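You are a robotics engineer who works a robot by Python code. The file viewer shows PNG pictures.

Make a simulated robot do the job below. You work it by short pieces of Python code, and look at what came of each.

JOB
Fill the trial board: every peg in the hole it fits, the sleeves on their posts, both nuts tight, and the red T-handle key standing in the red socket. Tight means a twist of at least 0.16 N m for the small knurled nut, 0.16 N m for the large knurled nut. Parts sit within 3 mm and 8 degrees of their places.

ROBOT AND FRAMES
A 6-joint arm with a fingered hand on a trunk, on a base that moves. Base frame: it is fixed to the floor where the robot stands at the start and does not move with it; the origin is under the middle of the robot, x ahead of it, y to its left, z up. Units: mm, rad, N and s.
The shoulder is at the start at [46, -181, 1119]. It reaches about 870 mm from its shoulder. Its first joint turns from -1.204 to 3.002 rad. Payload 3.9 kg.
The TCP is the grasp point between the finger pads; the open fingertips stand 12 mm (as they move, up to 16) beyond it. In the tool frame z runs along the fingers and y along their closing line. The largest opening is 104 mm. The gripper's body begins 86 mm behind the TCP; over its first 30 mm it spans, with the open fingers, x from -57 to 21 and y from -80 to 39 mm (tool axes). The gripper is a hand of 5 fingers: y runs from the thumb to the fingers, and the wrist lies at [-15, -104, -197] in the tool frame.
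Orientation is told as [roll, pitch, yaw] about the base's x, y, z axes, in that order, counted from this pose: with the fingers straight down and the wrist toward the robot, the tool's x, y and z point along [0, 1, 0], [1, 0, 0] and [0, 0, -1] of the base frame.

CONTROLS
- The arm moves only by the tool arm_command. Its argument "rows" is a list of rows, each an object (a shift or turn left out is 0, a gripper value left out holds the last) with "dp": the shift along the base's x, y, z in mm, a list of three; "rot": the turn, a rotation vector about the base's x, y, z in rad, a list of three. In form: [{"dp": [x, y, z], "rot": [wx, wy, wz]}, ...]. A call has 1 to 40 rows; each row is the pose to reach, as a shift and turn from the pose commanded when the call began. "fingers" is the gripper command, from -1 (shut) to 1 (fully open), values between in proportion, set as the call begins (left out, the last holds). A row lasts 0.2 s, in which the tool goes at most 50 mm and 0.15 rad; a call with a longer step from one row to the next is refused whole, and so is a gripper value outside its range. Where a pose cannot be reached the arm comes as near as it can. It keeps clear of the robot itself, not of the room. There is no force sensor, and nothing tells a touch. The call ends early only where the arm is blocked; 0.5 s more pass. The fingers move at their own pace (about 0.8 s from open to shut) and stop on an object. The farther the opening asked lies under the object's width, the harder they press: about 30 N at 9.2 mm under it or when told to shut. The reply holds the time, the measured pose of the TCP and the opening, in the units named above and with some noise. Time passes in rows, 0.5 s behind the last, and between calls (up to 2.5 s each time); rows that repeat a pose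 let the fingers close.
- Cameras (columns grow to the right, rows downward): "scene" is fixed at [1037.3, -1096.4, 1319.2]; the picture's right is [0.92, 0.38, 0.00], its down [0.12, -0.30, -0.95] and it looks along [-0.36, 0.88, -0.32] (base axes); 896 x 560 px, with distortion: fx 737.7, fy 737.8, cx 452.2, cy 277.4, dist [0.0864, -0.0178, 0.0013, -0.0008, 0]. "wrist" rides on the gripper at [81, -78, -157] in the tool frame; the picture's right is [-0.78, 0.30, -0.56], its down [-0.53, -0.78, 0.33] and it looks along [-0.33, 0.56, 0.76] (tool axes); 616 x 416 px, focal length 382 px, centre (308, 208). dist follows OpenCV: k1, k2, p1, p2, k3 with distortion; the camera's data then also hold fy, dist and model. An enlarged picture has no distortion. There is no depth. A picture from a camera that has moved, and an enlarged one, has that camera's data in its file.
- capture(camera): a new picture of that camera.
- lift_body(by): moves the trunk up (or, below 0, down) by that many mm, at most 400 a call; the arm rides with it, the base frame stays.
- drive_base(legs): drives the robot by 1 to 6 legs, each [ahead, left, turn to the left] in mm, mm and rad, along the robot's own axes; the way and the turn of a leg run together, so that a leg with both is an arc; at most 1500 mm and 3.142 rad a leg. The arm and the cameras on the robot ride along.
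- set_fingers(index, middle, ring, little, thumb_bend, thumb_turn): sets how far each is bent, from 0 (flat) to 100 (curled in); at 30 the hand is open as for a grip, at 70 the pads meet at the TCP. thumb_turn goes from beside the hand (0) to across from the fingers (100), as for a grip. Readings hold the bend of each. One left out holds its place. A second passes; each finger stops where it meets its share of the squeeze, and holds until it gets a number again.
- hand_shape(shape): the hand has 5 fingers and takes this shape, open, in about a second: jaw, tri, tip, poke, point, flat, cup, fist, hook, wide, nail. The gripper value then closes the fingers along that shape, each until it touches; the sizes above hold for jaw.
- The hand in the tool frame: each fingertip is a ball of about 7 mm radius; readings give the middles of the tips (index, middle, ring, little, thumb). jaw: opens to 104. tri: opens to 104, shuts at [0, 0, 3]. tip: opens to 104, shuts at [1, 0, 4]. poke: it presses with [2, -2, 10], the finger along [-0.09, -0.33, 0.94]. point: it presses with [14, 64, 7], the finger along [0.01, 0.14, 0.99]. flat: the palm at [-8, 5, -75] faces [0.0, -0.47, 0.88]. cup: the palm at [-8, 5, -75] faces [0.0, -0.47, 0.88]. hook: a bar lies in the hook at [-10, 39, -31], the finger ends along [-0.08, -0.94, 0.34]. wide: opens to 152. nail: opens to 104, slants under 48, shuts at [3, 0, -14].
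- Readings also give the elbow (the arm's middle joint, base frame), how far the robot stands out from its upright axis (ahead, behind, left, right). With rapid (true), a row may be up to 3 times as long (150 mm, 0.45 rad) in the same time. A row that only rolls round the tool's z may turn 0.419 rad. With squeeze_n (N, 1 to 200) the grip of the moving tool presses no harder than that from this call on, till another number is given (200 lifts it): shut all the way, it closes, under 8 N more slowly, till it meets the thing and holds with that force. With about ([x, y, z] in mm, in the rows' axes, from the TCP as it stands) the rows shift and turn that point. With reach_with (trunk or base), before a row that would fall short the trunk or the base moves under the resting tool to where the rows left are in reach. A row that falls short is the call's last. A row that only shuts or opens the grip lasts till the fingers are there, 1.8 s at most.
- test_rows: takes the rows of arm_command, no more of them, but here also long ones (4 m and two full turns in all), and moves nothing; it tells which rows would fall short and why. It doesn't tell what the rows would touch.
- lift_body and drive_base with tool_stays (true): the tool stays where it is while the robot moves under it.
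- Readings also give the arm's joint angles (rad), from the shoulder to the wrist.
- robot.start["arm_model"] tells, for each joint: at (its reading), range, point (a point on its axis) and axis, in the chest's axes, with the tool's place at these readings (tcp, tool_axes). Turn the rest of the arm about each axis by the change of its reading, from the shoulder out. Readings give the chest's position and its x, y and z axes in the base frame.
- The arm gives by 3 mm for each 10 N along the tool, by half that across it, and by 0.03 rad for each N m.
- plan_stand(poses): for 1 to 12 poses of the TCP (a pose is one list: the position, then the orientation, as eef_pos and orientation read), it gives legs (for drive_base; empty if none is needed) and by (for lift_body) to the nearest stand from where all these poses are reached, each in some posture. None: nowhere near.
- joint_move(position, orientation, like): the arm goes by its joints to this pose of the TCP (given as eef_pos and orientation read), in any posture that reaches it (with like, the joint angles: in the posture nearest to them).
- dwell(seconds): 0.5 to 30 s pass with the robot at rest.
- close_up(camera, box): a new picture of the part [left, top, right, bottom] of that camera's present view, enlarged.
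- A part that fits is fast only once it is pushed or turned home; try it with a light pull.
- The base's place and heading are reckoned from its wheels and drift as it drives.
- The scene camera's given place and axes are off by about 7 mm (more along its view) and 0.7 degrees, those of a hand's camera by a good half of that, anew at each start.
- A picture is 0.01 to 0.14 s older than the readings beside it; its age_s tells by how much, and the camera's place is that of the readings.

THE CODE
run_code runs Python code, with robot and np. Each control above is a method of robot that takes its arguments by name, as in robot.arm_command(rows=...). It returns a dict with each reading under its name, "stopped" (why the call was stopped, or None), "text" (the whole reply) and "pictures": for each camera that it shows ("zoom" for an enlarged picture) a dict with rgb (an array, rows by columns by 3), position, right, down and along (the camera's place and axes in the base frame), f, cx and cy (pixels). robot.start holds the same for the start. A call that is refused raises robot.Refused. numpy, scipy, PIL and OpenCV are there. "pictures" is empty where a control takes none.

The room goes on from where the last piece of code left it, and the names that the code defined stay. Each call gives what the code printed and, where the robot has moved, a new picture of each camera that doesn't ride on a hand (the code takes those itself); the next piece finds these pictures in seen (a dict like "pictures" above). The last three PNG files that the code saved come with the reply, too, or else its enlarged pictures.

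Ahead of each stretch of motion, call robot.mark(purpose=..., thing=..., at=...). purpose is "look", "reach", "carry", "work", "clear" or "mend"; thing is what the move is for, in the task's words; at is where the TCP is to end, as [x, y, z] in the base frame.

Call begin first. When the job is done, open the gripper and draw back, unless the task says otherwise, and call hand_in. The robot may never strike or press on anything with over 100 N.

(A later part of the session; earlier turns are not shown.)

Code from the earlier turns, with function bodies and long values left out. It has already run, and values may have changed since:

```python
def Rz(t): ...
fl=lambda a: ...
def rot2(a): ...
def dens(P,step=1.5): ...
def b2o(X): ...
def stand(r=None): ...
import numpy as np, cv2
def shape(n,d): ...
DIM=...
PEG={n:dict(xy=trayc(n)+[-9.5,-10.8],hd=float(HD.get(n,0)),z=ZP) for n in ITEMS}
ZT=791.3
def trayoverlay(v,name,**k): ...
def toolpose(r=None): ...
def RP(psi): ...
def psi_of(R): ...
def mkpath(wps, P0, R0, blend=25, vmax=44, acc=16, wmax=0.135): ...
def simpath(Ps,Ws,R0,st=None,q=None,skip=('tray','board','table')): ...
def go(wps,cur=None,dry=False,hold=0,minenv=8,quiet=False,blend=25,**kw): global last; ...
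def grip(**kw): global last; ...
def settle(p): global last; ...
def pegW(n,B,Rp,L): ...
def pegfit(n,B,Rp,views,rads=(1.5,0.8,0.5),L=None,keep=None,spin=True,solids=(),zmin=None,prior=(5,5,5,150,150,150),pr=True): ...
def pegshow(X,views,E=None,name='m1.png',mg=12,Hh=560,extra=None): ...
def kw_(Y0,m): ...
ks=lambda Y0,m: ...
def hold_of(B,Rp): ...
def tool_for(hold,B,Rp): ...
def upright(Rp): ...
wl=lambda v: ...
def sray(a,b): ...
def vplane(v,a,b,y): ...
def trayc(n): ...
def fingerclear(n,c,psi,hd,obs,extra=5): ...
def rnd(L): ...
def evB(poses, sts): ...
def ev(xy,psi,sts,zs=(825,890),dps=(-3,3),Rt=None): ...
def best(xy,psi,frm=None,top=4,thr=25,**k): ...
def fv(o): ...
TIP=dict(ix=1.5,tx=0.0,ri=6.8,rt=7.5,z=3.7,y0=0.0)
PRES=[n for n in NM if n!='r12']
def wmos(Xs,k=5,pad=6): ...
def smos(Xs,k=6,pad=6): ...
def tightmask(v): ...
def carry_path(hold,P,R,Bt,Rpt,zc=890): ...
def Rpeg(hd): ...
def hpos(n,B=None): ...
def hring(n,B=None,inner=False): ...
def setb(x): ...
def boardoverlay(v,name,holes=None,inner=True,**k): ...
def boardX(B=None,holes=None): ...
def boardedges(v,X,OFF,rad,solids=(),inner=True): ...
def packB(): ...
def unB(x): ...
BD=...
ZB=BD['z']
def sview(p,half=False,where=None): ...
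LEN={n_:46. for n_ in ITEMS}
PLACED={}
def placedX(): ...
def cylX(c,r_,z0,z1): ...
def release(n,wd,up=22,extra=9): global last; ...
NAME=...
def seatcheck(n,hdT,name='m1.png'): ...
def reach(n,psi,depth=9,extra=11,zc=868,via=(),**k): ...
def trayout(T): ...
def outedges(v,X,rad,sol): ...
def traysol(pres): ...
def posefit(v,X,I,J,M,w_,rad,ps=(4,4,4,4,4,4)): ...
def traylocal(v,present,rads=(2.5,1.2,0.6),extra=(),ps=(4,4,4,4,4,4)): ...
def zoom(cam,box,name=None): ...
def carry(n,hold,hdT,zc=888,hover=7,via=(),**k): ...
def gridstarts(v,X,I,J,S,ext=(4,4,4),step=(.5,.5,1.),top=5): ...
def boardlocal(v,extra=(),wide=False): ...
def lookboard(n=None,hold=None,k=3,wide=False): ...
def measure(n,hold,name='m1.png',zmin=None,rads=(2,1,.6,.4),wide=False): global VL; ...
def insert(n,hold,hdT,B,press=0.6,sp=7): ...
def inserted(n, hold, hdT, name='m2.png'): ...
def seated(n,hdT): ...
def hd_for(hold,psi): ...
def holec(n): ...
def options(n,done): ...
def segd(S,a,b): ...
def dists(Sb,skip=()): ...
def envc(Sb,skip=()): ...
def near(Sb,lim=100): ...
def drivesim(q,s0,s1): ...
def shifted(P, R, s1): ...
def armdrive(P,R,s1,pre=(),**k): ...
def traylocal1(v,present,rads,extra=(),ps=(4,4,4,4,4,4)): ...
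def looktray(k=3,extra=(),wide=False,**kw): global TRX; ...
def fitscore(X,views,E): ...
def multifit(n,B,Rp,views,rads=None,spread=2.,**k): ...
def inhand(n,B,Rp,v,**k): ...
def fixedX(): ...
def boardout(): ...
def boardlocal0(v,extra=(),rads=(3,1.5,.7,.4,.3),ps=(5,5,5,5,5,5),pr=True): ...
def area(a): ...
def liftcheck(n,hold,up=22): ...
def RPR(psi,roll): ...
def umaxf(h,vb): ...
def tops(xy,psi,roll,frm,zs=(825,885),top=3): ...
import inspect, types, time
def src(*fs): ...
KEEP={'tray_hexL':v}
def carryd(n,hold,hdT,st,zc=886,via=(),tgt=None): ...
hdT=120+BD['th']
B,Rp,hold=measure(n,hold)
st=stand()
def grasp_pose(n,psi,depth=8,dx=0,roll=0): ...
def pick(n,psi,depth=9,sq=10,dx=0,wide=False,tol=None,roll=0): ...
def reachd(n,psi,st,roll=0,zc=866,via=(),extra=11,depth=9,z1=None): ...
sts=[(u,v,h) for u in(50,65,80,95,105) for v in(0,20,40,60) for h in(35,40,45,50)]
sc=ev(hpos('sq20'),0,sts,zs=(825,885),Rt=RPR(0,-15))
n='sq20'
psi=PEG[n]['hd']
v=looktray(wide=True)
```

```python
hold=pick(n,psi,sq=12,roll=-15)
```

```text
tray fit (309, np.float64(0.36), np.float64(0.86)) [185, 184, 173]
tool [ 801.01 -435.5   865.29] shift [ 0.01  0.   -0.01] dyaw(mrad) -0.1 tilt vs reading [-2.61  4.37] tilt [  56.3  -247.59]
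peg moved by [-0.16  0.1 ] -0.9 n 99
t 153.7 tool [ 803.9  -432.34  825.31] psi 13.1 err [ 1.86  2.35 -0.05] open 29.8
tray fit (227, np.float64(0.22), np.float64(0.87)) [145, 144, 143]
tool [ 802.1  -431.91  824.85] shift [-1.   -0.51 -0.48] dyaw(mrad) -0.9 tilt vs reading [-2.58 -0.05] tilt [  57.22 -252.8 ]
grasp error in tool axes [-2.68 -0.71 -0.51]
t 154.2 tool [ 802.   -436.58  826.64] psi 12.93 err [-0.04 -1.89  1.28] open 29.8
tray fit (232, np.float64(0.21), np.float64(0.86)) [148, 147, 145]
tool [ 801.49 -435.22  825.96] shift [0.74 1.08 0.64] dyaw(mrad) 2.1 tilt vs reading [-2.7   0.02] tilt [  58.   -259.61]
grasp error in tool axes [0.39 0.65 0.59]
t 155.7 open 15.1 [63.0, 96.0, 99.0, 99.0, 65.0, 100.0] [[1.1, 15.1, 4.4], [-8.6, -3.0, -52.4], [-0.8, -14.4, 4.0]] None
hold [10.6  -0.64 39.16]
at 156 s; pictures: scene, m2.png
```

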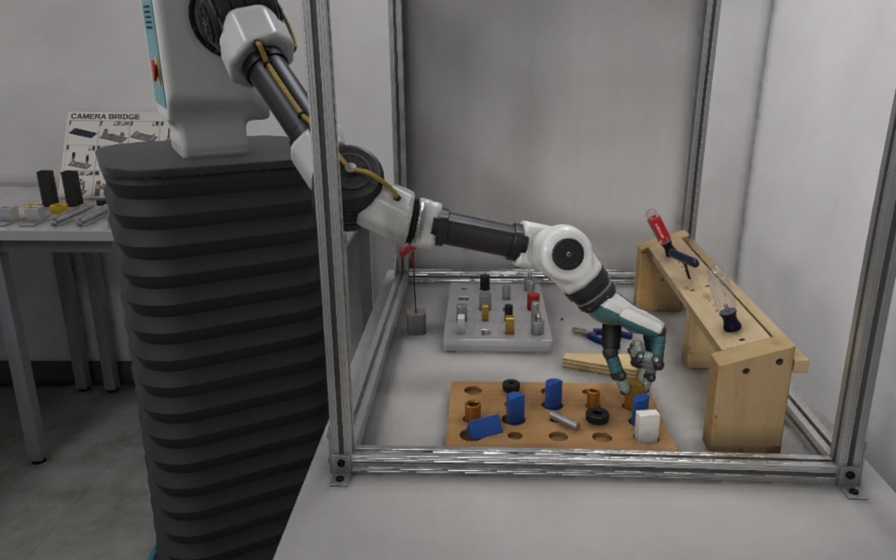

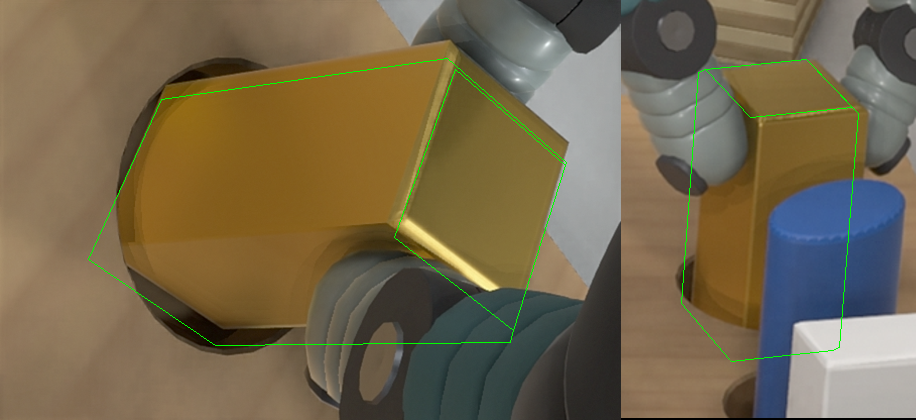

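```python
hdT=BD['th'];hold=(hold[0]+[0,1.3,0],hold[1])
carryd(n,hold,hdT,(78,48,49),zc=884)
v=lookboard(n,hold,wide=True);boardoverlay(v,'m1.png',k=.6)
B,Rp,hold=measure(n,hold,'m2.png')
```

```text
11 rows {'err': np.float64(0.0), 'env': 22, 'near': {'rack': (22, 11), 'tools': (30, 11), 'keyh': (29, 5)}, 'bellows': 35, 'smin': 55, 'lim': np.float64(0.4), 'q': array([-0.37,  0.28,  0.  ,  2.11, -0.41, -1.55,  0.87])} every row is in reach
drive (-1, {'postL': (29, 8), 'side': (22, 8), 'keyh': (-1, 10), 'keys': (17, 10)}, 154, 36, array([[ 537., -259.,  884.],
       [ 545.,   -9.,  884.]]))
Traceback (most recent call last):
  File "code118", line 3, in <module>
    carryd(n,hold,hdT,(78,48,49),zc=884)
    ~~~~~~^^^^^^^^^^^^^^^^^^^^^^^^^^^^^^
  File "code112", line 6, in carryd
    return armdrive(np.r_[Tt[0][:2],zc],Tt[1],st,pre=pre)
  File "code87", line 24, in armdrive
    assert ds[0]>12 and ds[2]>20 and ds[3]>10
           ^^^^^^^^^^^^^^^^^^^^^^^^^^^^^^^^^^
AssertionError
at 156 s; pictures: scene
```

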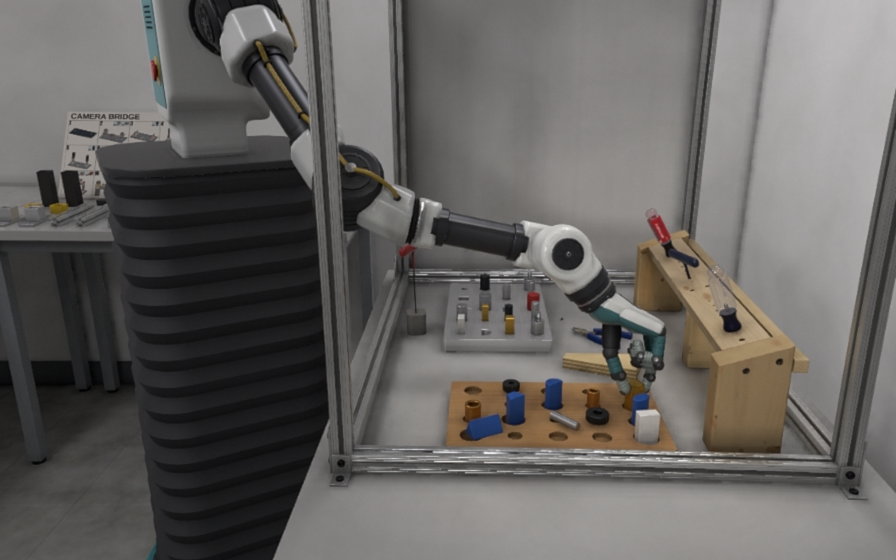

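```python
def addry(P,R,s1,pre=()):
    Ps,Rs=shifted(P,R,s1);P0,R0=toolpose();Pp,Ws=mkpath(list(pre)+[(Ps,Rs)],P0,R0);sm=simpath(Pp,Ws,R0);return sm,drivesim(sm['q'],None,s1)
P,R=toolpose();Tt=tool_for(hold,np.r_[hpos(n),ZB+6],Rpeg(hdT))
for du,z in ((0,930),(30,890),(45,890),(30,910)):
    pre=[(P+[0,0,10],R,14),(np.r_[P[:2],884],R)];s1=(78,48,49)
    Pm=np.r_[Tt[0][:2]+[du,0],z];sm,ds=addry(Pm,Tt[1],s1,pre)
    Pp,Ws=mkpath([(np.r_[Tt[0][:2],880],Tt[1]),Tt],Pm,Tt[1]);s2=simpath(Pp,Ws,Tt[1],np.array(s1,float),sm['q'])
    print(du,z,{k:sm[k] for k in('err','env','bellows','smin')},ds[:4],{k:s2[k] for k in('err','env','near','bellows','smin')})
```

```text
0 930 {'err': np.float64(0.0), 'env': 22, 'bellows': 47, 'smin': 40} (22, {'postL': (29, 8), 'side': (22, 8)}, 154, 20) {'err': np.float64(0.0), 'env': 22, 'near': {'postL': (29, 8), 'side': (22, 8)}, 'bellows': 28, 'smin': 62}
30 890 {'err': np.float64(0.0), 'env': 22, 'bellows': 55, 'smin': 54} (22, {'side': (22, 8), 'keyh': (28, 10)}, 154, 62) {'err': np.float64(0.0), 'env': 22, 'near': {'postL': (29, 8), 'side': (22, 8)}, 'bellows': 28, 'smin': 71}
45 890 {'err': np.float64(0.0), 'env': 22, 'bellows': 64, 'smin': 55} (22, {'side': (22, 8)}, 154, 75) {'err': np.float64(0.0), 'env': 22, 'near': {'postL': (29, 8), 'side': (22, 8)}, 'bellows': 28, 'smin': 71}
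30 910 {'err': np.float64(0.0), 'env': 22, 'bellows': 62, 'smin': 52} (22, {'side': (22, 8)}, 154, 54) {'err': np.float64(0.0), 'env': 22, 'near': {'postL': (29, 8), 'side': (22, 8)}, 'bellows': 28, 'smin': 66}
at 156 s; pictures: none, as the robot has not moved
```

```python
carryd(n,hold,hdT,(78,48,49),zc=888,tgt=hpos(n)+[38,0])
v=lookboard(n,hold,wide=True);boardoverlay(v,'m1.png',k=.6)
B,Rp,hold=measure(n,hold,'m2.png')
```

```text
11 rows {'err': np.float64(0.0), 'env': 22, 'near': {'rack': (22, 11), 'tools': (30, 11), 'keyh': (33, 5)}, 'bellows': 59, 'smin': 54, 'lim': np.float64(0.45), 'q': array([-0.31,  0.4 ,  0.  ,  2.05, -0.29, -1.56,  0.91])} every row is in reach
drive (22, {'side': (22, 8)}, 154, 70, array([[ 572., -272.,  888.],
       [ 583.,   -9.,  888.]]))
t 158.4 tool [ 571.36 -272.29  890.58] psi -19.89 err [-0.94 -0.42  2.58] open 15.1
stand [76.66 47.21 48.52] t 160.4
board fit n 858 med 0.2 in 0.88 score 505
scores [530, 528, 528, 527, 523, 503, 503, 503, 503, 503, 503, 503, 502, 500, 403, 158]
tool [578.25  -8.78 890.88] shift [-4.67  0.69 -0.36] dyaw(mrad) 2.9 tilt vs reading [-3.73  2.15] tilt [   0.17 -262.43]
board fit n 848 med 0.2 in 0.87 score 493
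scores [519, 517, 514, 492, 491, 491, 490, 489, 487, 167]
tool [578.25  -8.78 890.87] shift [ 0.  0. -0.] dyaw(mrad) 0.0 tilt vs reading [-3.73  2.14] tilt [   0.18 -262.43]
peg scores [164, 162, 162, 161, 161, 161, 160, 83, 63, 60, 17] [164, 163, 161, 161, 161, 161, 161, 161, 160, 160, 159]
peg [579.9   -8.05 849.9 ] axis [-5.75 -1.1 ] hd -0.53 n [182, 47] med [0.24, 0.71] sd [0.02 0.03 0.04 0.97 0.85 1.29]
off hole [34.7   1.33] height 47.49 hold [11.31  1.53 39.4 ] slip [0.71 0.87 0.24]
at 160 s; pictures: scene, m1.png, m2.png
```

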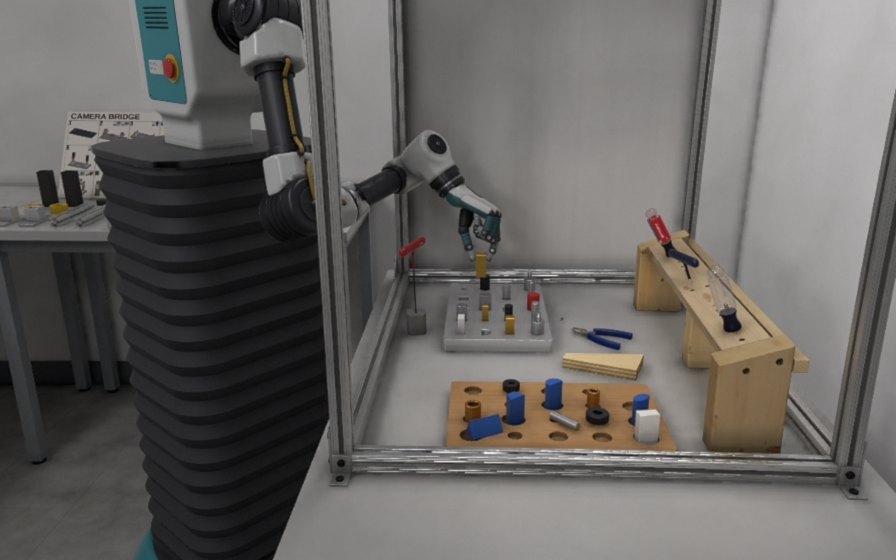

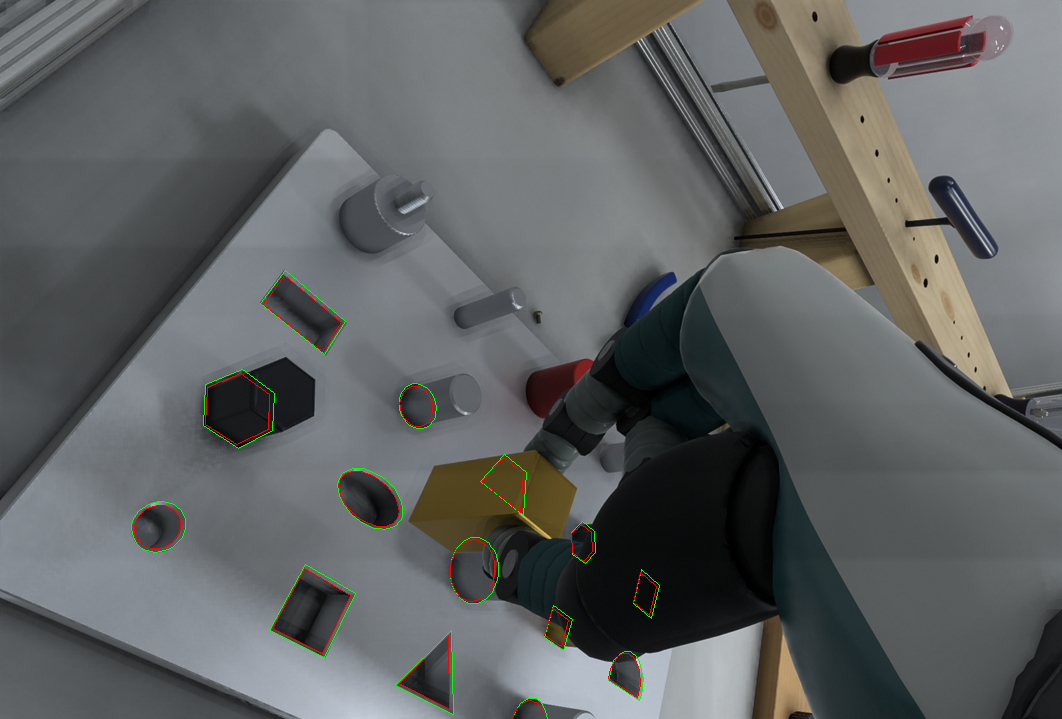

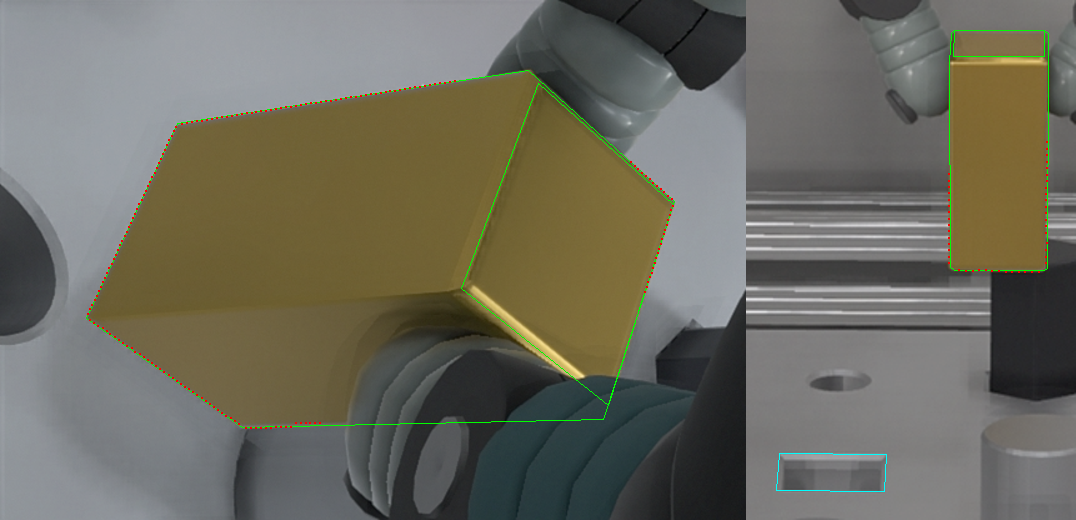

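```python
KEEP['board_sq20']=VL
Tt=tool_for(hold,np.r_[hpos(n),ZB+6],Rpeg(hdT))
go([(Tt[0]+[0,0,22],Tt[1],30),Tt+(14,)],hold=1)
B,Rp,hold=measure(n,hold)
```

```text
5 rows {'err': np.float64(0.0), 'env': 23, 'near': {'postL': (30, 8), 'side': (23, 8)}, 'bellows': 30, 'smin': 72, 'lim': np.float64(0.45), 'q': array([-0.37,  0.25,  0.  ,  2.  , -0.42, -1.43,  0.89])} every row is in reach
t 162.3 tool [545.86 -10.42 848.11] psi -0.01 err [ 2.07 -0.34 -1.28] open 15.1
board fit n 633 med 0.35 in 0.82 score 267
scores [283, 278, 277, 266, 266, 265, 264, 264, 262, 108]
tool [545.58 -10.27 847.62] shift [0.9  0.83 0.39] dyaw(mrad) 1.6 tilt vs reading [-1.78  2.61] tilt [  -8.49 -261.72]
peg scores [174, 174, 174, 173, 166, 129, 63, 60, 59, 49, 49] [176, 175, 174, 174, 174, 174, 174, 174, 173, 133, 128]
peg [546.77  -9.44 806.54] axis [ 8.15 -5.19] hd -0.93 n [184, 48] med [0.24, 0.28] sd [0.02 0.03 0.04 1.   0.85 1.35]
off hole [ 1.57 -0.06] height 4.14 hold [11.48  1.42 39.44] slip [ 0.17 -0.11  0.04]
at 162 s; pictures: scene, m1.png
```

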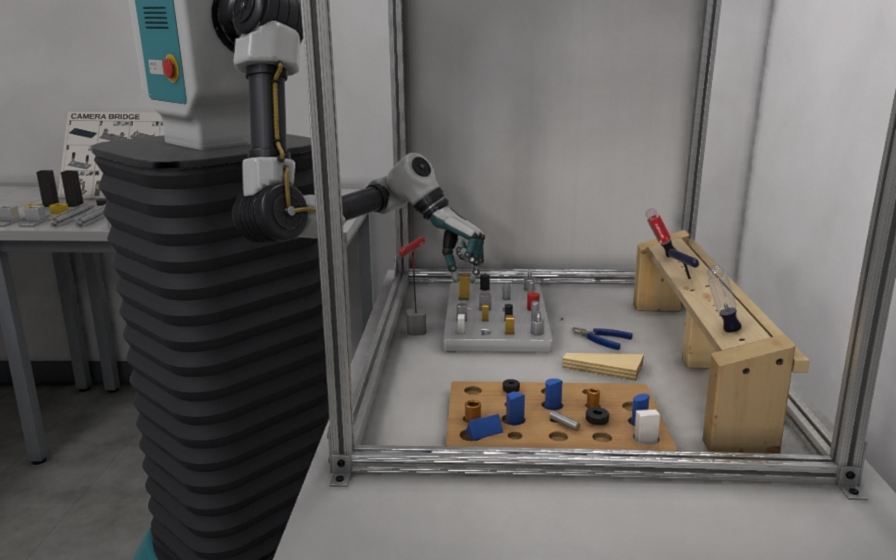

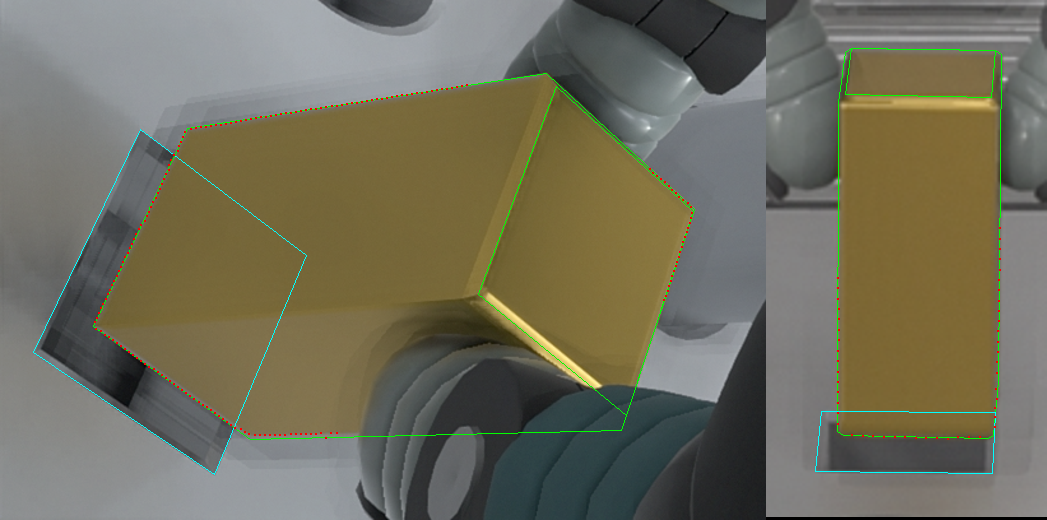

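```python
insert(n,hold,hdT,B,press=1.0);inserted(n,hold,hdT)
st=stand()
for psi_ in (-52.2,127.8):
  for roll in (15,0,-15):
    s,o=tops(PEG['oval']['xy'],psi_,roll,st,top=3);print('pick oval',psi_,roll,o)
for psi_ in (0,180):
  for roll in (15,0,-15):
    s,o=tops(hpos('oval'),psi_,roll,np.array([135,-50,30.]),top=3);print('place',psi_,roll,o)
```

```text
t 163.7 tool [544.62 -10.17 827.7 ] psi 0.71 err [ 0.92 -0.15  1.23] open 15.2
board fit n 592 med 0.34 in 0.83 score 273
scores [292, 282, 276, 274, 274, 274, 273, 273, 273, 273]
tool [543.12 -10.14 827.79] shift [ 0.93 -0.89  0.06] dyaw(mrad) -0.9 tilt vs reading [-1.78  0.73] tilt [   8.73 -267.61]
tool says foot at [-0.4  -0.16] -15.68 ; picture says foot depth -15.65 n 62
pick oval -52.2 15 [([110, -60, 30], 28), ([140, -60, 30], 37), ([80, -100, 40], 27)]
pick oval -52.2 0 [([140, -60, 30], 26), ([110, -100, 40], 26), ([140, -100, 30], 26)]
pick oval -52.2 -15 [([139, -20, 40], -5), ([139, -60, 40], -5), ([110, -100, 50], -5)]
pick oval 127.8 15 [([80, 60, 50], -99), ([80, 20, 50], -99), ([50, 60, 50], -99)]
pick oval 127.8 0 [([140, -420, 70], -23), ([80, 60, 50], -99), ([80, 20, 50], -99)]
pick oval 127.8 -15 [([140, -340, 60], -6), ([140, -380, 60], -14), ([140, -420, 60], -15)]
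place 0 15 [([110, -20, 40], -7), ([80, -20, 40], -7), ([139, -20, 40], -7)]
place 0 0 [([80, 20, 40], 17), ([50, 20, 40], 17), ([105, 60, 40], 17)]
place 0 -15 [([50, 60, 40], 21), ([80, 60, 50], 21), ([80, 20, 50], 21)]
place 180 15 [([140, -180, 80], 30), ([110, -260, 90], 25), ([140, -300, 90], 25)]
place 180 0 [([80, -20, 60], 29), ([140, -60, 60], 29), ([110, -20, 60], 25)]
place 180 -15 [([110, -20, 50], 36), ([139, -20, 50], 37), ([110, 20, 50], 30)]
at 164 s; pictures: scene, m2.png
```

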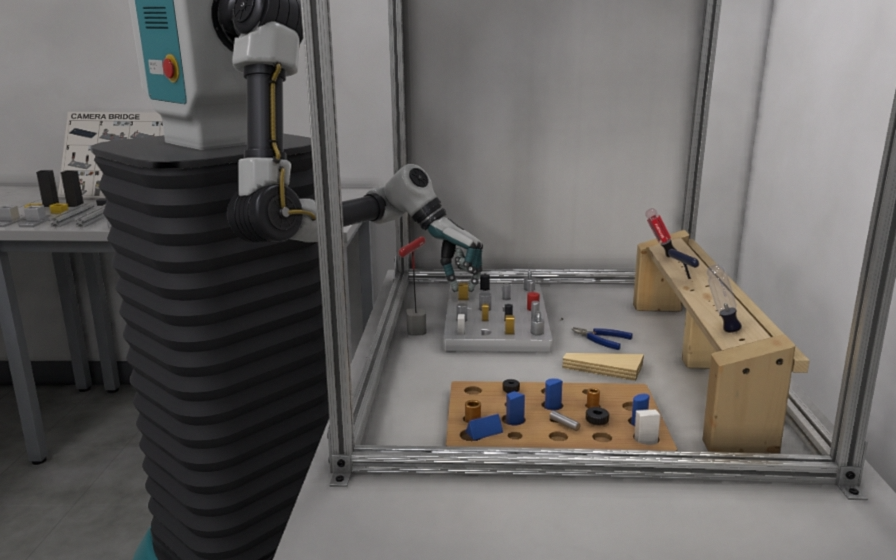

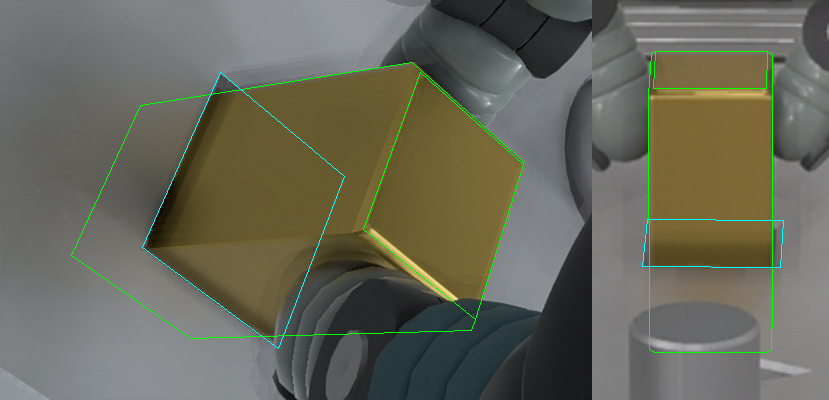

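```python
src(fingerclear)
S3=np.array([(u,v,h) for u in(20,40,60,80,100,120,138) for v in range(-180,121,20) for h in range(0,61,5) if u<=umaxf(h,v)]);print(len(S3))
def pair(xy,psi,xy2,psi2,rolls,frm=None,thr=17,SS=None,zs2=(825,880)):
    SS=S3 if SS is None else SS;frm=stand() if frm is None else np.array(frm,float)
    dd=lambda A,B:np.maximum(np.linalg.norm(A[:,None,:2]-B[None,:,:2],axis=-1)/250,np.abs(A[:,None,2]-B[None,:,2])/35)
    for roll in rolls:
        a=ev(xy,psi,SS,zs=(825,875),dps=(-2,2),Rt=RPR(psi,roll));b=ev(xy2,psi2,SS,zs=zs2,dps=(-2,2),Rt=RPR(psi2,roll))
        ia=np.where(a>min(thr,a.max()-1))[0];ib=np.where(b>min(thr,b.max()-1))[0]
        C=dd(SS[ia],SS[ib])+.7*dd(SS[ia],frm[None]);i,j=np.unravel_index(C.argmin(),C.shape)
        print('roll',roll,'pick',SS[ia[i]],round(a[ia[i]]),'max',round(a.max()),'place',SS[ib[j]],round(b[ib[j]]),'max',round(b.max()),'cost',round(C.min(),2))
pair(PEG['whiteL']['xy'],9.5,hpos('whiteL'),90,(0,-8,-15))
```

```text
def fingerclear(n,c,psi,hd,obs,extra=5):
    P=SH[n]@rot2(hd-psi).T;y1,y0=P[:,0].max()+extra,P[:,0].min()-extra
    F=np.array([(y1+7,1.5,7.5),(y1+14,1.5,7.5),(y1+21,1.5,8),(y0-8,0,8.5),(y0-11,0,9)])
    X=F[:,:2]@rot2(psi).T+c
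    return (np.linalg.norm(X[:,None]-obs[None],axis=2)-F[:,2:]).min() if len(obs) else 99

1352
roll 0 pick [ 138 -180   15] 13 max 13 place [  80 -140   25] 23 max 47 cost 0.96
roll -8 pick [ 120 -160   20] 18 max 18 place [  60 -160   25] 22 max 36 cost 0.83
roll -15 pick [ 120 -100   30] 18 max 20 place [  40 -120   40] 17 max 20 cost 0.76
at 164 s; pictures: none, as the robot has not moved
```

```python
sts=[(u,v,h) for u in(120,135) for v in(-120,-100,-80) for h in(20,25,30)]
print([(s,round(a)) for s,a in zip(sts,ev(PEG['whiteL']['xy'],9.5,sts,zs=(825,875),Rt=RPR(9.5,-13)))])
sts=[(u,v,h) for u in(20,40,60) for v in(-120,-90,-60) for h in(20,25,30,35)]
print([(s,round(a)) for s,a in zip(sts,ev(hpos('whiteL'),90,sts,zs=(825,880),Rt=RPR(90,-13)))])
Pg_,Rg_,wd=grasp_pose('whiteL',9.5,9,0,-13);P,R=toolpose()
print(addry(np.r_[Pg_[:2],866],Rg_,(132,-100,25),[(np.r_[P[:2],872],R)]))
```

```text
[((120, -120, 20), 13), ((120, -120, 25), 19), ((120, -120, 30), 7), ((120, -100, 20), -1), ((120, -100, 25), 12), ((120, -100, 30), 15), ((120, -80, 20), -99), ((120, -80, 25), 0), ((120, -80, 30), 8), ((135, -120, 20), 19), ((135, -120, 25), 17), ((135, -120, 30), -11), ((135, -100, 20), 17), ((135, -100, 25), 19), ((135, -100, 30), 6), ((135, -80, 20), 6), ((135, -80, 25), 14), ((135, -80, 30), 14)]
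[((20, -120, 20), -99), ((20, -120, 25), 17), ((20, -120, 30), 23), ((20, -120, 35), 24), ((20, -90, 20), 9), ((20, -90, 25), 23), ((20, -90, 30), 22), ((20, -90, 35), 24), ((20, -60, 20), 24), ((20, -60, 25), 21), ((20, -60, 30), 24), ((20, -60, 35), 24), ((40, -120, 20), 20), ((40, -120, 25), 13), ((40, -120, 30), 11), ((40, -120, 35), 14), ((40, -90, 20), 12), ((40, -90, 25), 9), ((40, -90, 30), 11), ((40, -90, 35), 19), ((40, -60, 20), 8), ((40, -60, 25), 9), ((40, -60, 30), 15), ((40, -60, 35), 19), ((60, -120, 20), 1), ((60, -120, 25), -6), ((60, -120, 30), -6), ((60, -120, 35), 2), ((60, -90, 20), -7), ((60, -90, 25), -10), ((60, -90, 30), -4), ((60, -90, 35), 10), ((60, -60, 20), -11), ((60, -60, 25), -8), ((60, -60, 30), 4), ((60, -60, 35), 14)]
({'err': np.float64(0.0), 'env': -23, 'near': {'postL': (28, 8), 'side': (24, 8), 'rack': (-17, 11), 'tools': (-23, 11), 'keyh': (30, 3), 'keys': (35, 3)}, 'bellows': 25, 'smin': 57, 'lim': np.float64(0.46), 'q': array([ 0.23,  0.81,  0.  ,  1.05,  0.63, -0.77, -0.1 ])}, (-24, {'rack': (-18, 11), 'tools': (-24, 11)}, -4, 335, array([[ 856.,  -70.,  866.],
       [ 802., -521.,  866.]])))
at 164 s; pictures: none, as the robot has not moved
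```

```python
def plandrive(Pt,Rt,s1,pre,offs,post=(),need=18):
    out=[]
    for o in offs:
        Pm=Pt+np.array(o[:3],float);Rm=Rz(np.radians(o[3]))@Rt if len(o)>3 else Rt
        sm,ds=addry(Pm,Rm,s1,pre)
        Pp,Ws=mkpath([(Pt,Rt)]+list(post),Pm+[0,0,1e-3],Rm);s2=simpath(Pp,Ws,Rm,np.array(s1,float),sm['q'])
        sc=min(sm['env'],ds[0],ds[2]-8,ds[3]+2,s2['env']+3,sm['bellows']+10,s2['bellows']+10,sm['smin']-20,s2['smin']-20,sm['lim']*250,s2['lim']*250,99 if max(sm['err'],s2['err'])<1 else -99)
        print(o,'score',round(sc),'| arm',sm['env'],sm['bellows'],sm['smin'],sm['lim'],sm['err'],'| drive',ds[:4],ds[4][0],'| post',s2['env'],s2['bellows'],s2['smin'],s2['lim'],s2['err']);out.append((sc,Pm,Rm))
    return out
o=plandrive(np.r_[Pg_[:2],860],Rg_,(133,-103,24),[(np.r_[P[:2],874],R)],[(-60,0,15),(-80,20,15),(-100,40,15),(-130,40,15),(-160,60,15)])
```

```text
(-60, 0, 15) score -11 | arm 24 25 59 0.46 0.0 | drive (-11, {'postR': (-11, 2)}, 51, 279) [801. -79. 875.] | post -1 139 57 0.99 0.0
(-80, 20, 15) score -14 | arm 24 26 57 0.46 0.0 | drive (-14, {'postR': (-14, 2)}, 77, 254) [775. -69. 875.] | post -5 139 57 0.99 0.0
(-100, 40, 15) score -15 | arm 24 26 55 0.45 0.0 | drive (-15, {'postR': (-15, 2)}, 103, 228) [748. -59. 875.] | post -9 139 57 0.88 0.0
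(-130, 40, 15) score -28 | arm 24 25 38 0.45 0.0 | drive (-28, {'postR': (-28, 2)}, 131, 202) [721. -72. 875.] | post -26 139 46 0.69 0.0
(-160, 60, 15) score -21 | arm 24 25 24 0.44 0.0 | drive (-21, {'postR': (-21, 2)}, 166, 168) [685. -66. 875.] | post -20 139 35 0.55 0.0
at 164 s; pictures: none, as the robot has not moved
```

```python
import io,contextlib,itertools
def searchdrive(Pt,Rt,stsL,pre,offs,post=(),top=6):
    res=[]
    for s1 in stsL:
        with contextlib.redirect_stdout(io.StringIO()) as f: o=plandrive(Pt,Rt,s1,pre,offs,post)
        res+=[(a[0],s1,of,l) for a,of,l in zip(o,offs,f.getvalue().split('\n'))]
    res.sort(key=lambda a:-a[0])
    for a in res[:top]: print(a[1],a[3])
    return res
t0=time.time()
res=searchdrive(np.r_[Pg_[:2],860],Rg_,[(135,-100,22),(135,-85,27)],[(np.r_[P[:2],874],R)],[(du,dv,15) for du in(-20,-35,-50) for dv in(0,60,120,200)],top=10);print(time.time()-t0)
```

```text
(135, -100, 22) (-35, 60, 15) score 24 | arm 24 25 74 0.47 0.0 | drive (25, {'rack': (25, 11), 'tools': (26, 11)}, 46, 283) [800.   8. 875.] | post 22 128 58 0.95 0.0
(135, -100, 22) (-50, 60, 15) score 24 | arm 24 26 73 0.46 0.0 | drive (38, {}, 60, 270) [787.   1. 875.] | post 22 132 58 0.95 0.0
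(135, -85, 27) (-20, 120, 15) score 24 | arm 24 26 73 0.46 0.0 | drive (31, {}, 53, 275) [791.  -8. 875.] | post 22 136 51 1.0 0.0
(135, -85, 27) (-35, 60, 15) score 24 | arm 24 25 62 0.46 0.0 | drive (25, {'postR': (25, 0), 'rack': (30, 11)}, 51, 278) [799. -69. 875.] | post 22 157 51 1.0 0.0
(135, -85, 27) (-35, 120, 15) score 24 | arm 24 25 72 0.46 0.0 | drive (44, {}, 67, 261) [777. -14. 875.] | post 22 140 51 1.0 0.0
(135, -85, 27) (-50, 120, 15) score 24 | arm 24 25 70 0.46 0.0 | drive (48, {}, 82, 247) [763. -19. 875.] | post 22 146 51 1.0 0.0
(135, -85, 27) (-50, 60, 15) score 18 | arm 24 26 59 0.45 0.0 | drive (18, {'postR': (18, 0)}, 65, 264) [785. -75. 875.] | post 19 157 51 1.0 0.0
(135, -100, 22) (-50, 120, 15) score 17 | arm 17 25 77 0.46 0.0 | drive (23, {'keyh': (23, 2), 'keys': (30, 2)}, 78, 251) [760.  55. 875.] | post 22 108 58 0.95 0.0
(135, -100, 22) (-35, 120, 15) score 16 | arm 16 26 77 0.46 0.0 | drive (24, {'side': (26, 8), 'keyh': (24, 2)}, 64, 265) [773.  61. 875.] | post 22 105 58 0.95 0.0
(135, -85, 27) (-20, 60, 15) score 16 | arm 19 25 65 0.46 0.0 | drive (16, {'rack': (17, 11), 'tools': (16, 11)}, 37, 292) [813. -64. 875.] | post 22 156 51 1.0 0.0
2.121257781982422
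at 164 s; pictures: none, as the robot has not moved
```

```python
release('sq20',20);PLACED['sq20']=hdT
n='whiteL';psi=PEG[n]['hd']-90;roll=-13
area('tray');Pg_,Rg_,wd=grasp_pose(n,psi,9,0,roll);P,R=toolpose()
robot.mark(purpose='reach',thing=NAME[n],at=fl(b2o(Pg_)))
armdrive(np.r_[Pg_[:2]+[-44,58],874],Rg_,(134,-100,22.5),pre=[(np.r_[P[:2],874],R)],fingers=fv(wd+10))
v=looktray(wide=True);trayoverlay(v,'m1.png',k=0.6);KEEP['tray_b']=v
seated('sq20',PLACED['sq20'])
```

```text
t 165.0 open 28.2 [58.0, 94.0, 96.0, 97.0, 59.0, 100.0] [[0.0, 22.7, 4.5], [-7.6, -4.5, -47.4], [0.0, -22.4, 2.4]] None
9 rows {'err': np.float64(0.0), 'env': 26, 'near': {'postL': (31, 8), 'side': (26, 8), 'rack': (36, 11), 'tools': (38, 11), 'keyh': (27, 2), 'keys': (34, 3)}, 'bellows': 28, 'smin': 72, 'lim': np.float64(0.46), 'q': array([ 0.05,  0.76,  0.  ,  1.41,  0.43, -0.9 ,  0.16])} every row is in reach
drive (31, {}, 53, 277, array([[ 795.,   -4.,  874.],
       [ 758., -463.,  874.]]))
t 168.0 tool [792.9   -2.61 873.26] psi 35.77 err [-1.89  1.6  -0.74] open 33.6
stand [139.88 -99.47  22.48] t 170.3
tray fit (491, np.float64(0.27), np.float64(0.84)) [317, 317, 317, 316, 316, 316, 61, 49, 46]
tool [ 756.37 -462.82  871.53] shift [-1.25 -4.77 -0.88] dyaw(mrad) -7.5 tilt vs reading [-3.16  2.14] tilt [  30.66 -223.54]
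sq20 top above board 29.63
at 170 s; pictures: scene, m1.png, m3.png
```

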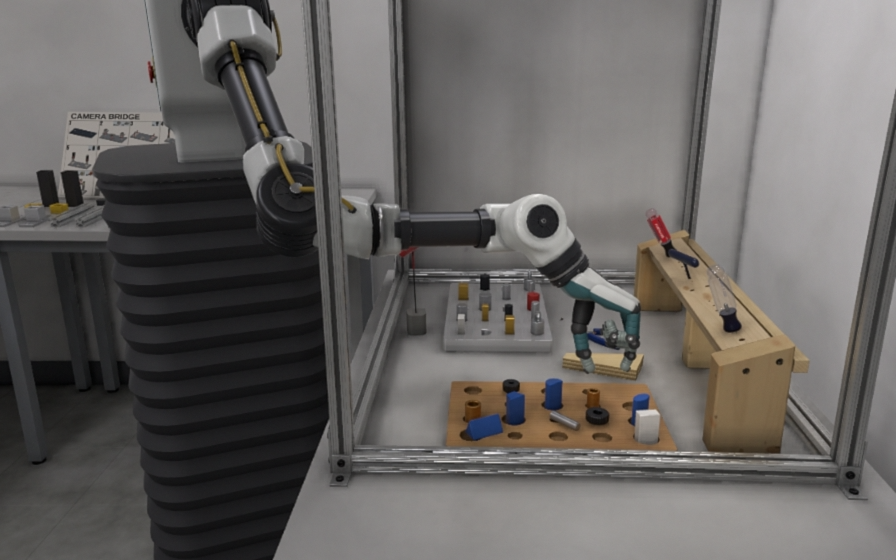

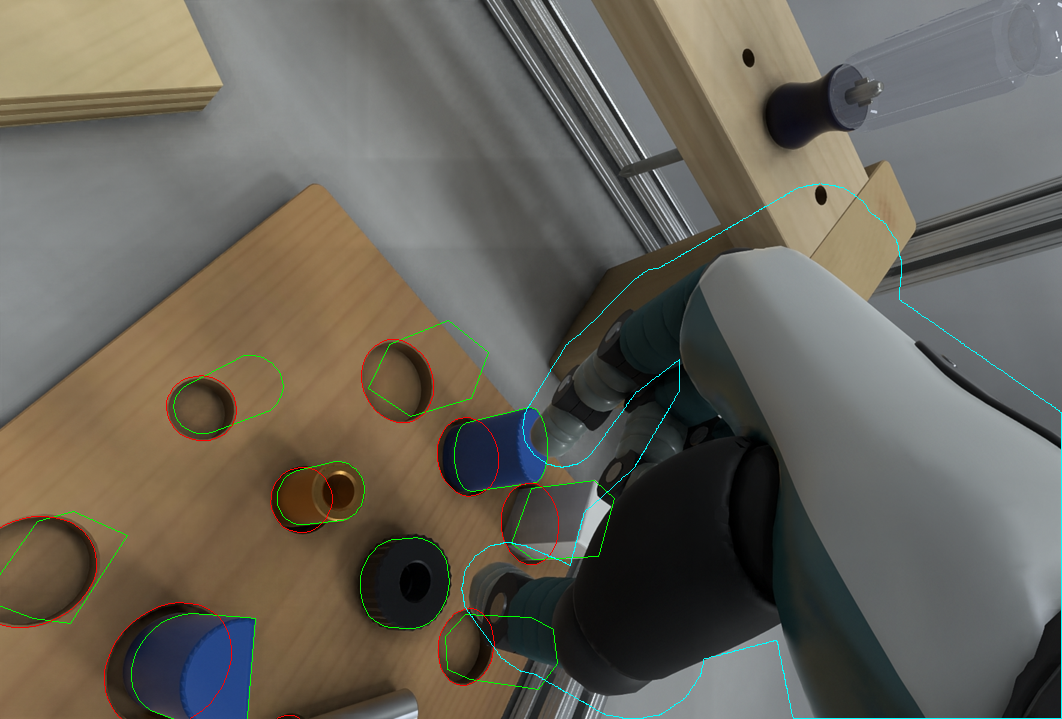

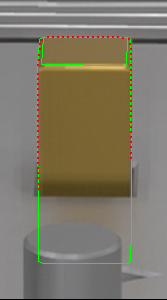

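```python
print(stand())
go([(Pg_+[0,0,36],Rg_),(Pg_+[0,0,24],Rg_,16)],fingers=fv(wd+12))
hold=pick(n,psi,sq=10,roll=roll,tol=1.8)
```

```text
[141.33 -99.63  22.05]
4 rows {'err': np.float64(0.0), 'env': 20, 'near': {'postR': (39, 0), 'rack': (20, 11)}, 'bellows': 132, 'smin': 58, 'lim': np.float64(0.96), 'q': array([ 0.3 ,  0.73,  0.  ,  1.  ,  0.57, -0.76, -0.17])} every row is in reach
t 172.1 tool [ 802.94 -520.1   851.78] psi 9.33 err [1.38 0.74 2.4 ] open 35.4
tray fit (361, np.float64(0.34), np.float64(0.83)) [220, 217, 212]
tool [ 801.11 -520.75  850.49] shift [-1.57 -0.68  0.59] dyaw(mrad) 0.1 tilt vs reading [-0.53  1.45] tilt [  31.66 -223.41]
peg moved by [ 0.11 -0.01] 0.17 n 103
t 173.1 tool [ 801.54 -521.17  824.57] psi 9.91 err [-0.13 -0.31 -0.8 ] open 35.4
tray fit (382, np.float64(0.38), np.float64(0.84)) [231, 230, 222]
tool [ 802.09 -520.83  825.04] shift [ 1.04  0.2  -0.27] dyaw(mrad) -0.8 tilt vs reading [-3.97  2.37] tilt [  39.13 -224.97]
grasp error in tool axes [ 0.05 -0.42 -0.34]
t 174.6 open 22.2 [62.0, 97.0, 99.0, 100.0, 61.0, 100.0] [[0.9, 17.1, 4.1], [-8.4, -4.0, -53.3], [-0.2, -18.8, 3.0]] None
hold [ 8.6  -0.84 38.7 ]
at 175 s; pictures: scene, m2.png
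```

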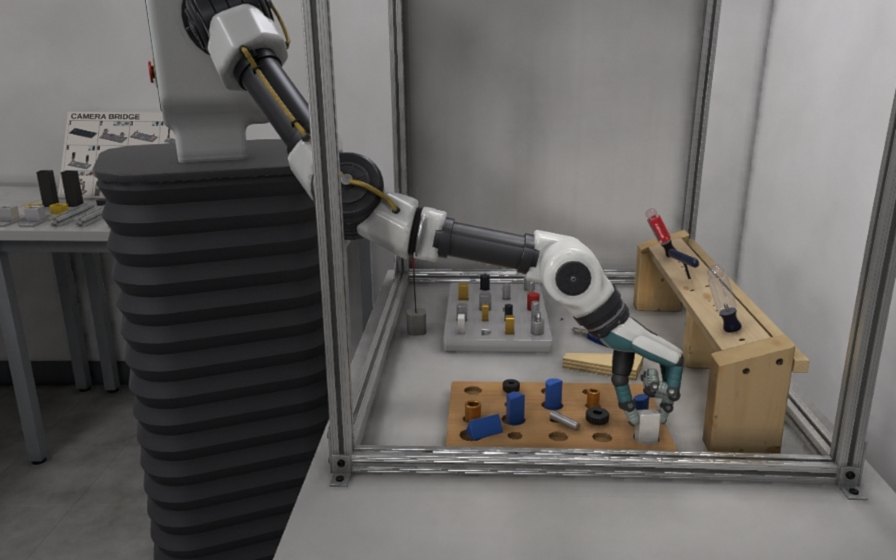

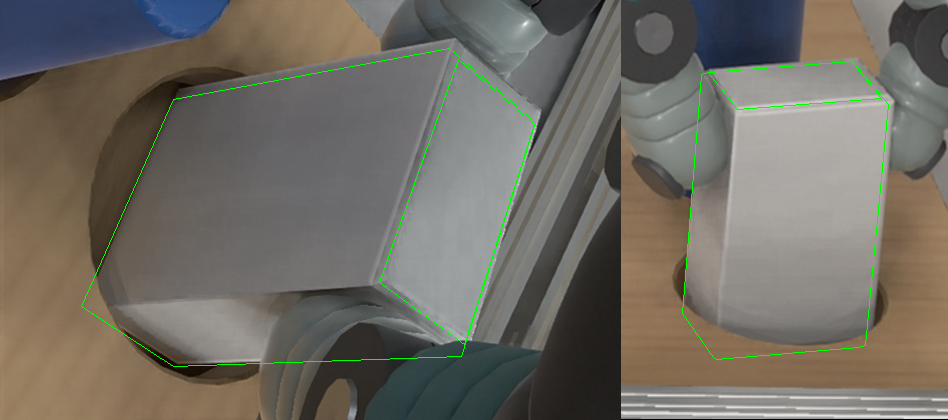

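```python
hdT=180+BD['th'];hold=(hold[0]+[0,.8,0],hold[1]);P,R=toolpose()
Tt=tool_for(hold,np.r_[hpos(n),ZB+6],Rpeg(hdT));print(Tt[0],psi_of(Tt[1]))
pre=[(P+[0,0,10],R,14),(np.r_[P[:2],884],R)]
res=searchdrive(np.r_[Tt[0][:2],880],Tt[1],[(20,-70,28),(20,-90,32),(35,-70,35)],pre,[(du,dv,dz,dp) for du in(0,) for dv in(0,-60,-150) for dz in (6,) for dp in (0,-30)],post=[Tt,(Tt[0]-[0,0,22],Tt[1])],top=10)
```

```text
[631.12  48.12 848.05] 89.89426726497261
(20, -70, 28) (0, 0, 6, 0) score 20 | arm 20 15 55 0.45 0.0 | drive (42, {}, 91, 155) [761. -46. 886.] | post 24 15 76 0.45 0.0
(20, -70, 28) (0, -60, 6, 0) score 20 | arm 20 27 55 0.58 0.0 | drive (35, {}, 97, 125) [ 755. -105.  886.] | post 24 15 76 0.45 0.0
(20, -70, 28) (0, -150, 6, 0) score 20 | arm 20 67 55 0.64 0.0 | drive (63, {}, 106, 114) [ 746. -195.  886.] | post 24 15 76 0.45 0.0
(20, -70, 28) (0, -150, 6, -30) score 20 | arm 20 40 55 0.7 0.0 | drive (38, {}, 106, 114) [ 746. -195.  886.] | post 24 13 76 0.45 0.0
(20, -90, 32) (0, 0, 6, 0) score 20 | arm 20 17 55 0.49 0.0 | drive (38, {}, 85, 155) [767. -70. 886.] | post 24 17 80 0.49 0.0
(20, -90, 32) (0, -60, 6, 0) score 20 | arm 20 32 55 0.63 0.0 | drive (35, {}, 95, 125) [ 757. -129.  886.] | post 24 17 80 0.49 0.0
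(20, -90, 32) (0, -150, 6, 0) score 20 | arm 20 77 55 0.69 0.0 | drive (63, {}, 111, 114) [ 741. -217.  886.] | post 24 17 80 0.49 0.0
(20, -90, 32) (0, -150, 6, -30) score 20 | arm 20 48 55 0.74 0.0 | drive (38, {}, 111, 114) [ 741. -217.  886.] | post 24 16 80 0.49 0.0
(35, -70, 35) (0, 0, 6, 0) score 20 | arm 20 23 55 0.59 0.0 | drive (25, {'keyh': (25, 2)}, 97, 155) [ 749. -118.  886.] | post 22 19 92 0.57 0.0
(35, -70, 35) (0, -60, 6, 0) score 20 | arm 20 52 55 0.68 0.0 | drive (34, {}, 117, 125) [ 735. -177.  886.] | post 22 19 92 0.57 0.0
at 175 s; pictures: none, as the robot has not moved
```

```python
carryd(n,hold,hdT,(28,-80,33),zc=885)
v=lookboard(n,hold,wide=True);boardoverlay(v,'m1.png',k=.6)
B,Rp,hold=measure(n,hold,'m2.png')
```

```text
14 rows {'err': np.float64(0.0), 'env': 21, 'near': {'rack': (21, 11)}, 'bellows': 17, 'smin': 55, 'lim': np.float64(0.53), 'q': array([ 0.49,  0.13,  0.  ,  1.35,  0.57, -1.33, -1.09])} every row is in reach
drive (32, {}, 96, 155, array([[756., -89., 885.],
       [631.,  48., 885.]]))
t 177.9 tool [758.01 -88.7  885.8 ] psi 78.79 err [ 1.91 -0.18  0.8 ] open 22.2
stand [ 27.02 -79.61  33.42] t 179.8
board fit n 607 med 0.35 in 0.75 score 293
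scores [310, 307, 307, 307, 299, 296, 294, 294, 294, 294, 294, 294, 294, 293, 293, 292]
tool [629.5   50.39 886.55] shift [-2.1   2.2   0.46] dyaw(mrad) 1.5 tilt vs reading [-6.27 -1.39] tilt [226.02  -7.48]
board fit n 606 med 0.35 in 0.75 score 291
scores [307, 306, 295, 294, 293, 293, 293, 292, 292, 104]
tool [629.5   50.39 886.55] shift [ 0. -0. -0.] dyaw(mrad) 0.0 tilt vs reading [-6.23 -1.4 ] tilt [226.03  -7.44]
peg scores [140, 137, 136, 134, 133, 121, 121, 121, 121, 120, 120] [140, 128, 125, 125, 124, 124, 123, 123, 122, 121, 121]
peg [629.05  49.66 847.47] axis [ 3.03 18.8 ] hd 178.21 n [174, 44] med [0.14, 0.22] sd [0.03 0.03 0.06 2.4  0.82 1.72]
off hole [-2.4   1.44] height 45.06 hold [ 9.22 -0.71 37.98] slip [ 0.62 -0.67 -0.72]
at 180 s; pictures: scene, m1.png, m2.png
```

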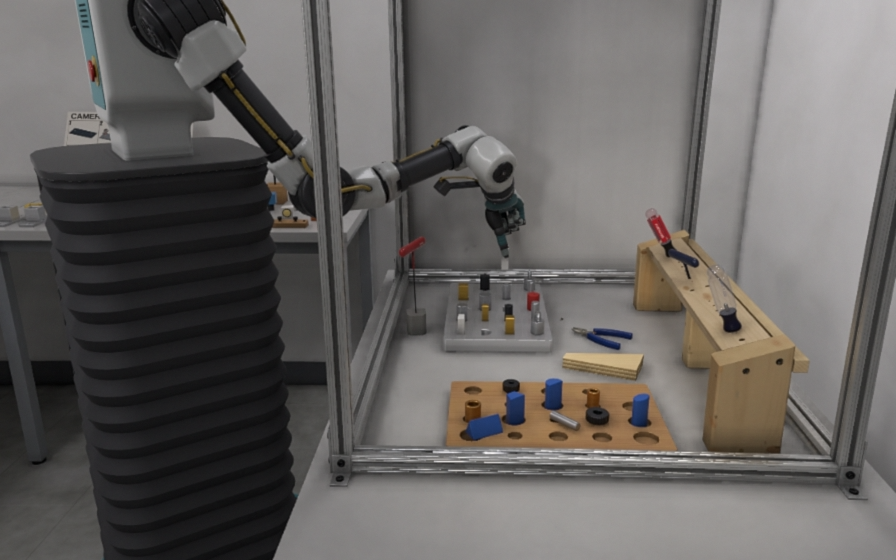

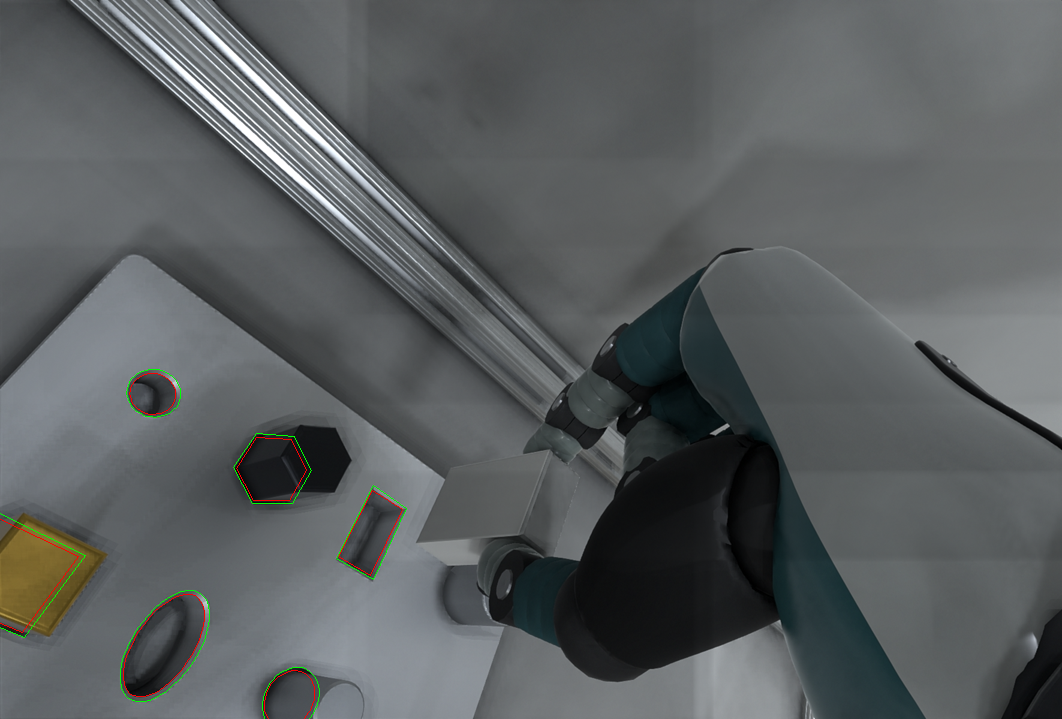

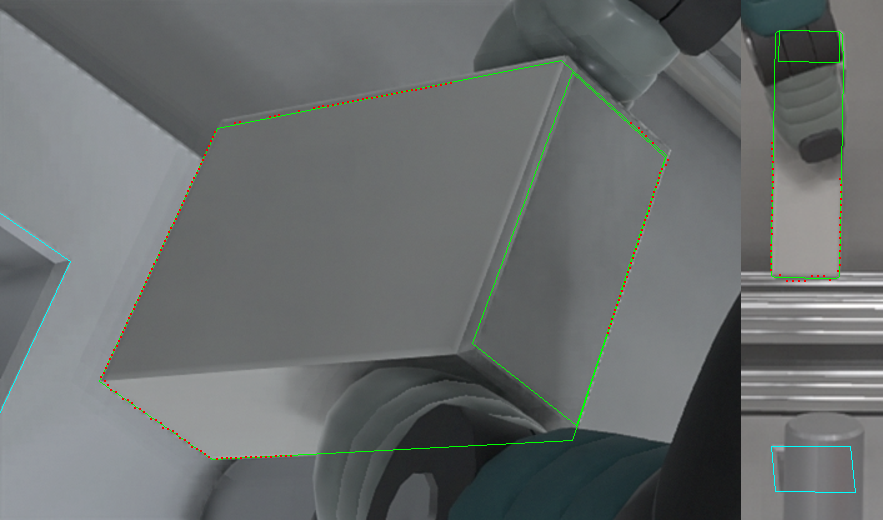

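```python
KEEP['board_whiteL']=VL
Tt=tool_for(hold,np.r_[hpos(n),ZB+6],Rpeg(hdT))
go([Tt+(16,)],hold=1)
B,Rp,hold=measure(n,hold)
```

```text
4 rows {'err': np.float64(0.0), 'env': 30, 'near': {'keyh': (30, 8)}, 'bellows': 19, 'smin': 90, 'lim': np.float64(0.54), 'q': array([ 0.49,  0.15,  0.  ,  1.23,  0.63, -1.22, -1.19])} every row is in reach
t 180.8 tool [633.16  48.45 847.46] psi 91.08 err [ 1.39  0.23 -0.03] open 22.2
board fit n 585 med 0.34 in 0.74 score 266
scores [274, 268, 266, 266, 265, 265, 265, 259, 220, 82]
tool [632.38  47.76 846.74] shift [ 0.41 -0.12  0.46] dyaw(mrad) 1.5 tilt vs reading [-7.5   3.16] tilt [224.74  13.11]
peg scores [123, 121, 106, 105, 103, 98, 96, 93, 92, 74, 71] [129, 129, 126, 126, 126, 124, 124, 123, 104, 94, 86]
peg [630.07  46.49 811.01] axis [-25.44 -17.66] hd -179.52 n [195, 4] med [0.29, 1.91] sd [0.06 0.05 0.12 1.71 1.28 1.5 ]
off hole [-1.37 -1.72] height 8.6 hold [10.42 -1.78 34.23] slip [ 1.21 -1.07 -3.75]
at 181 s; pictures: scene, m1.png
```

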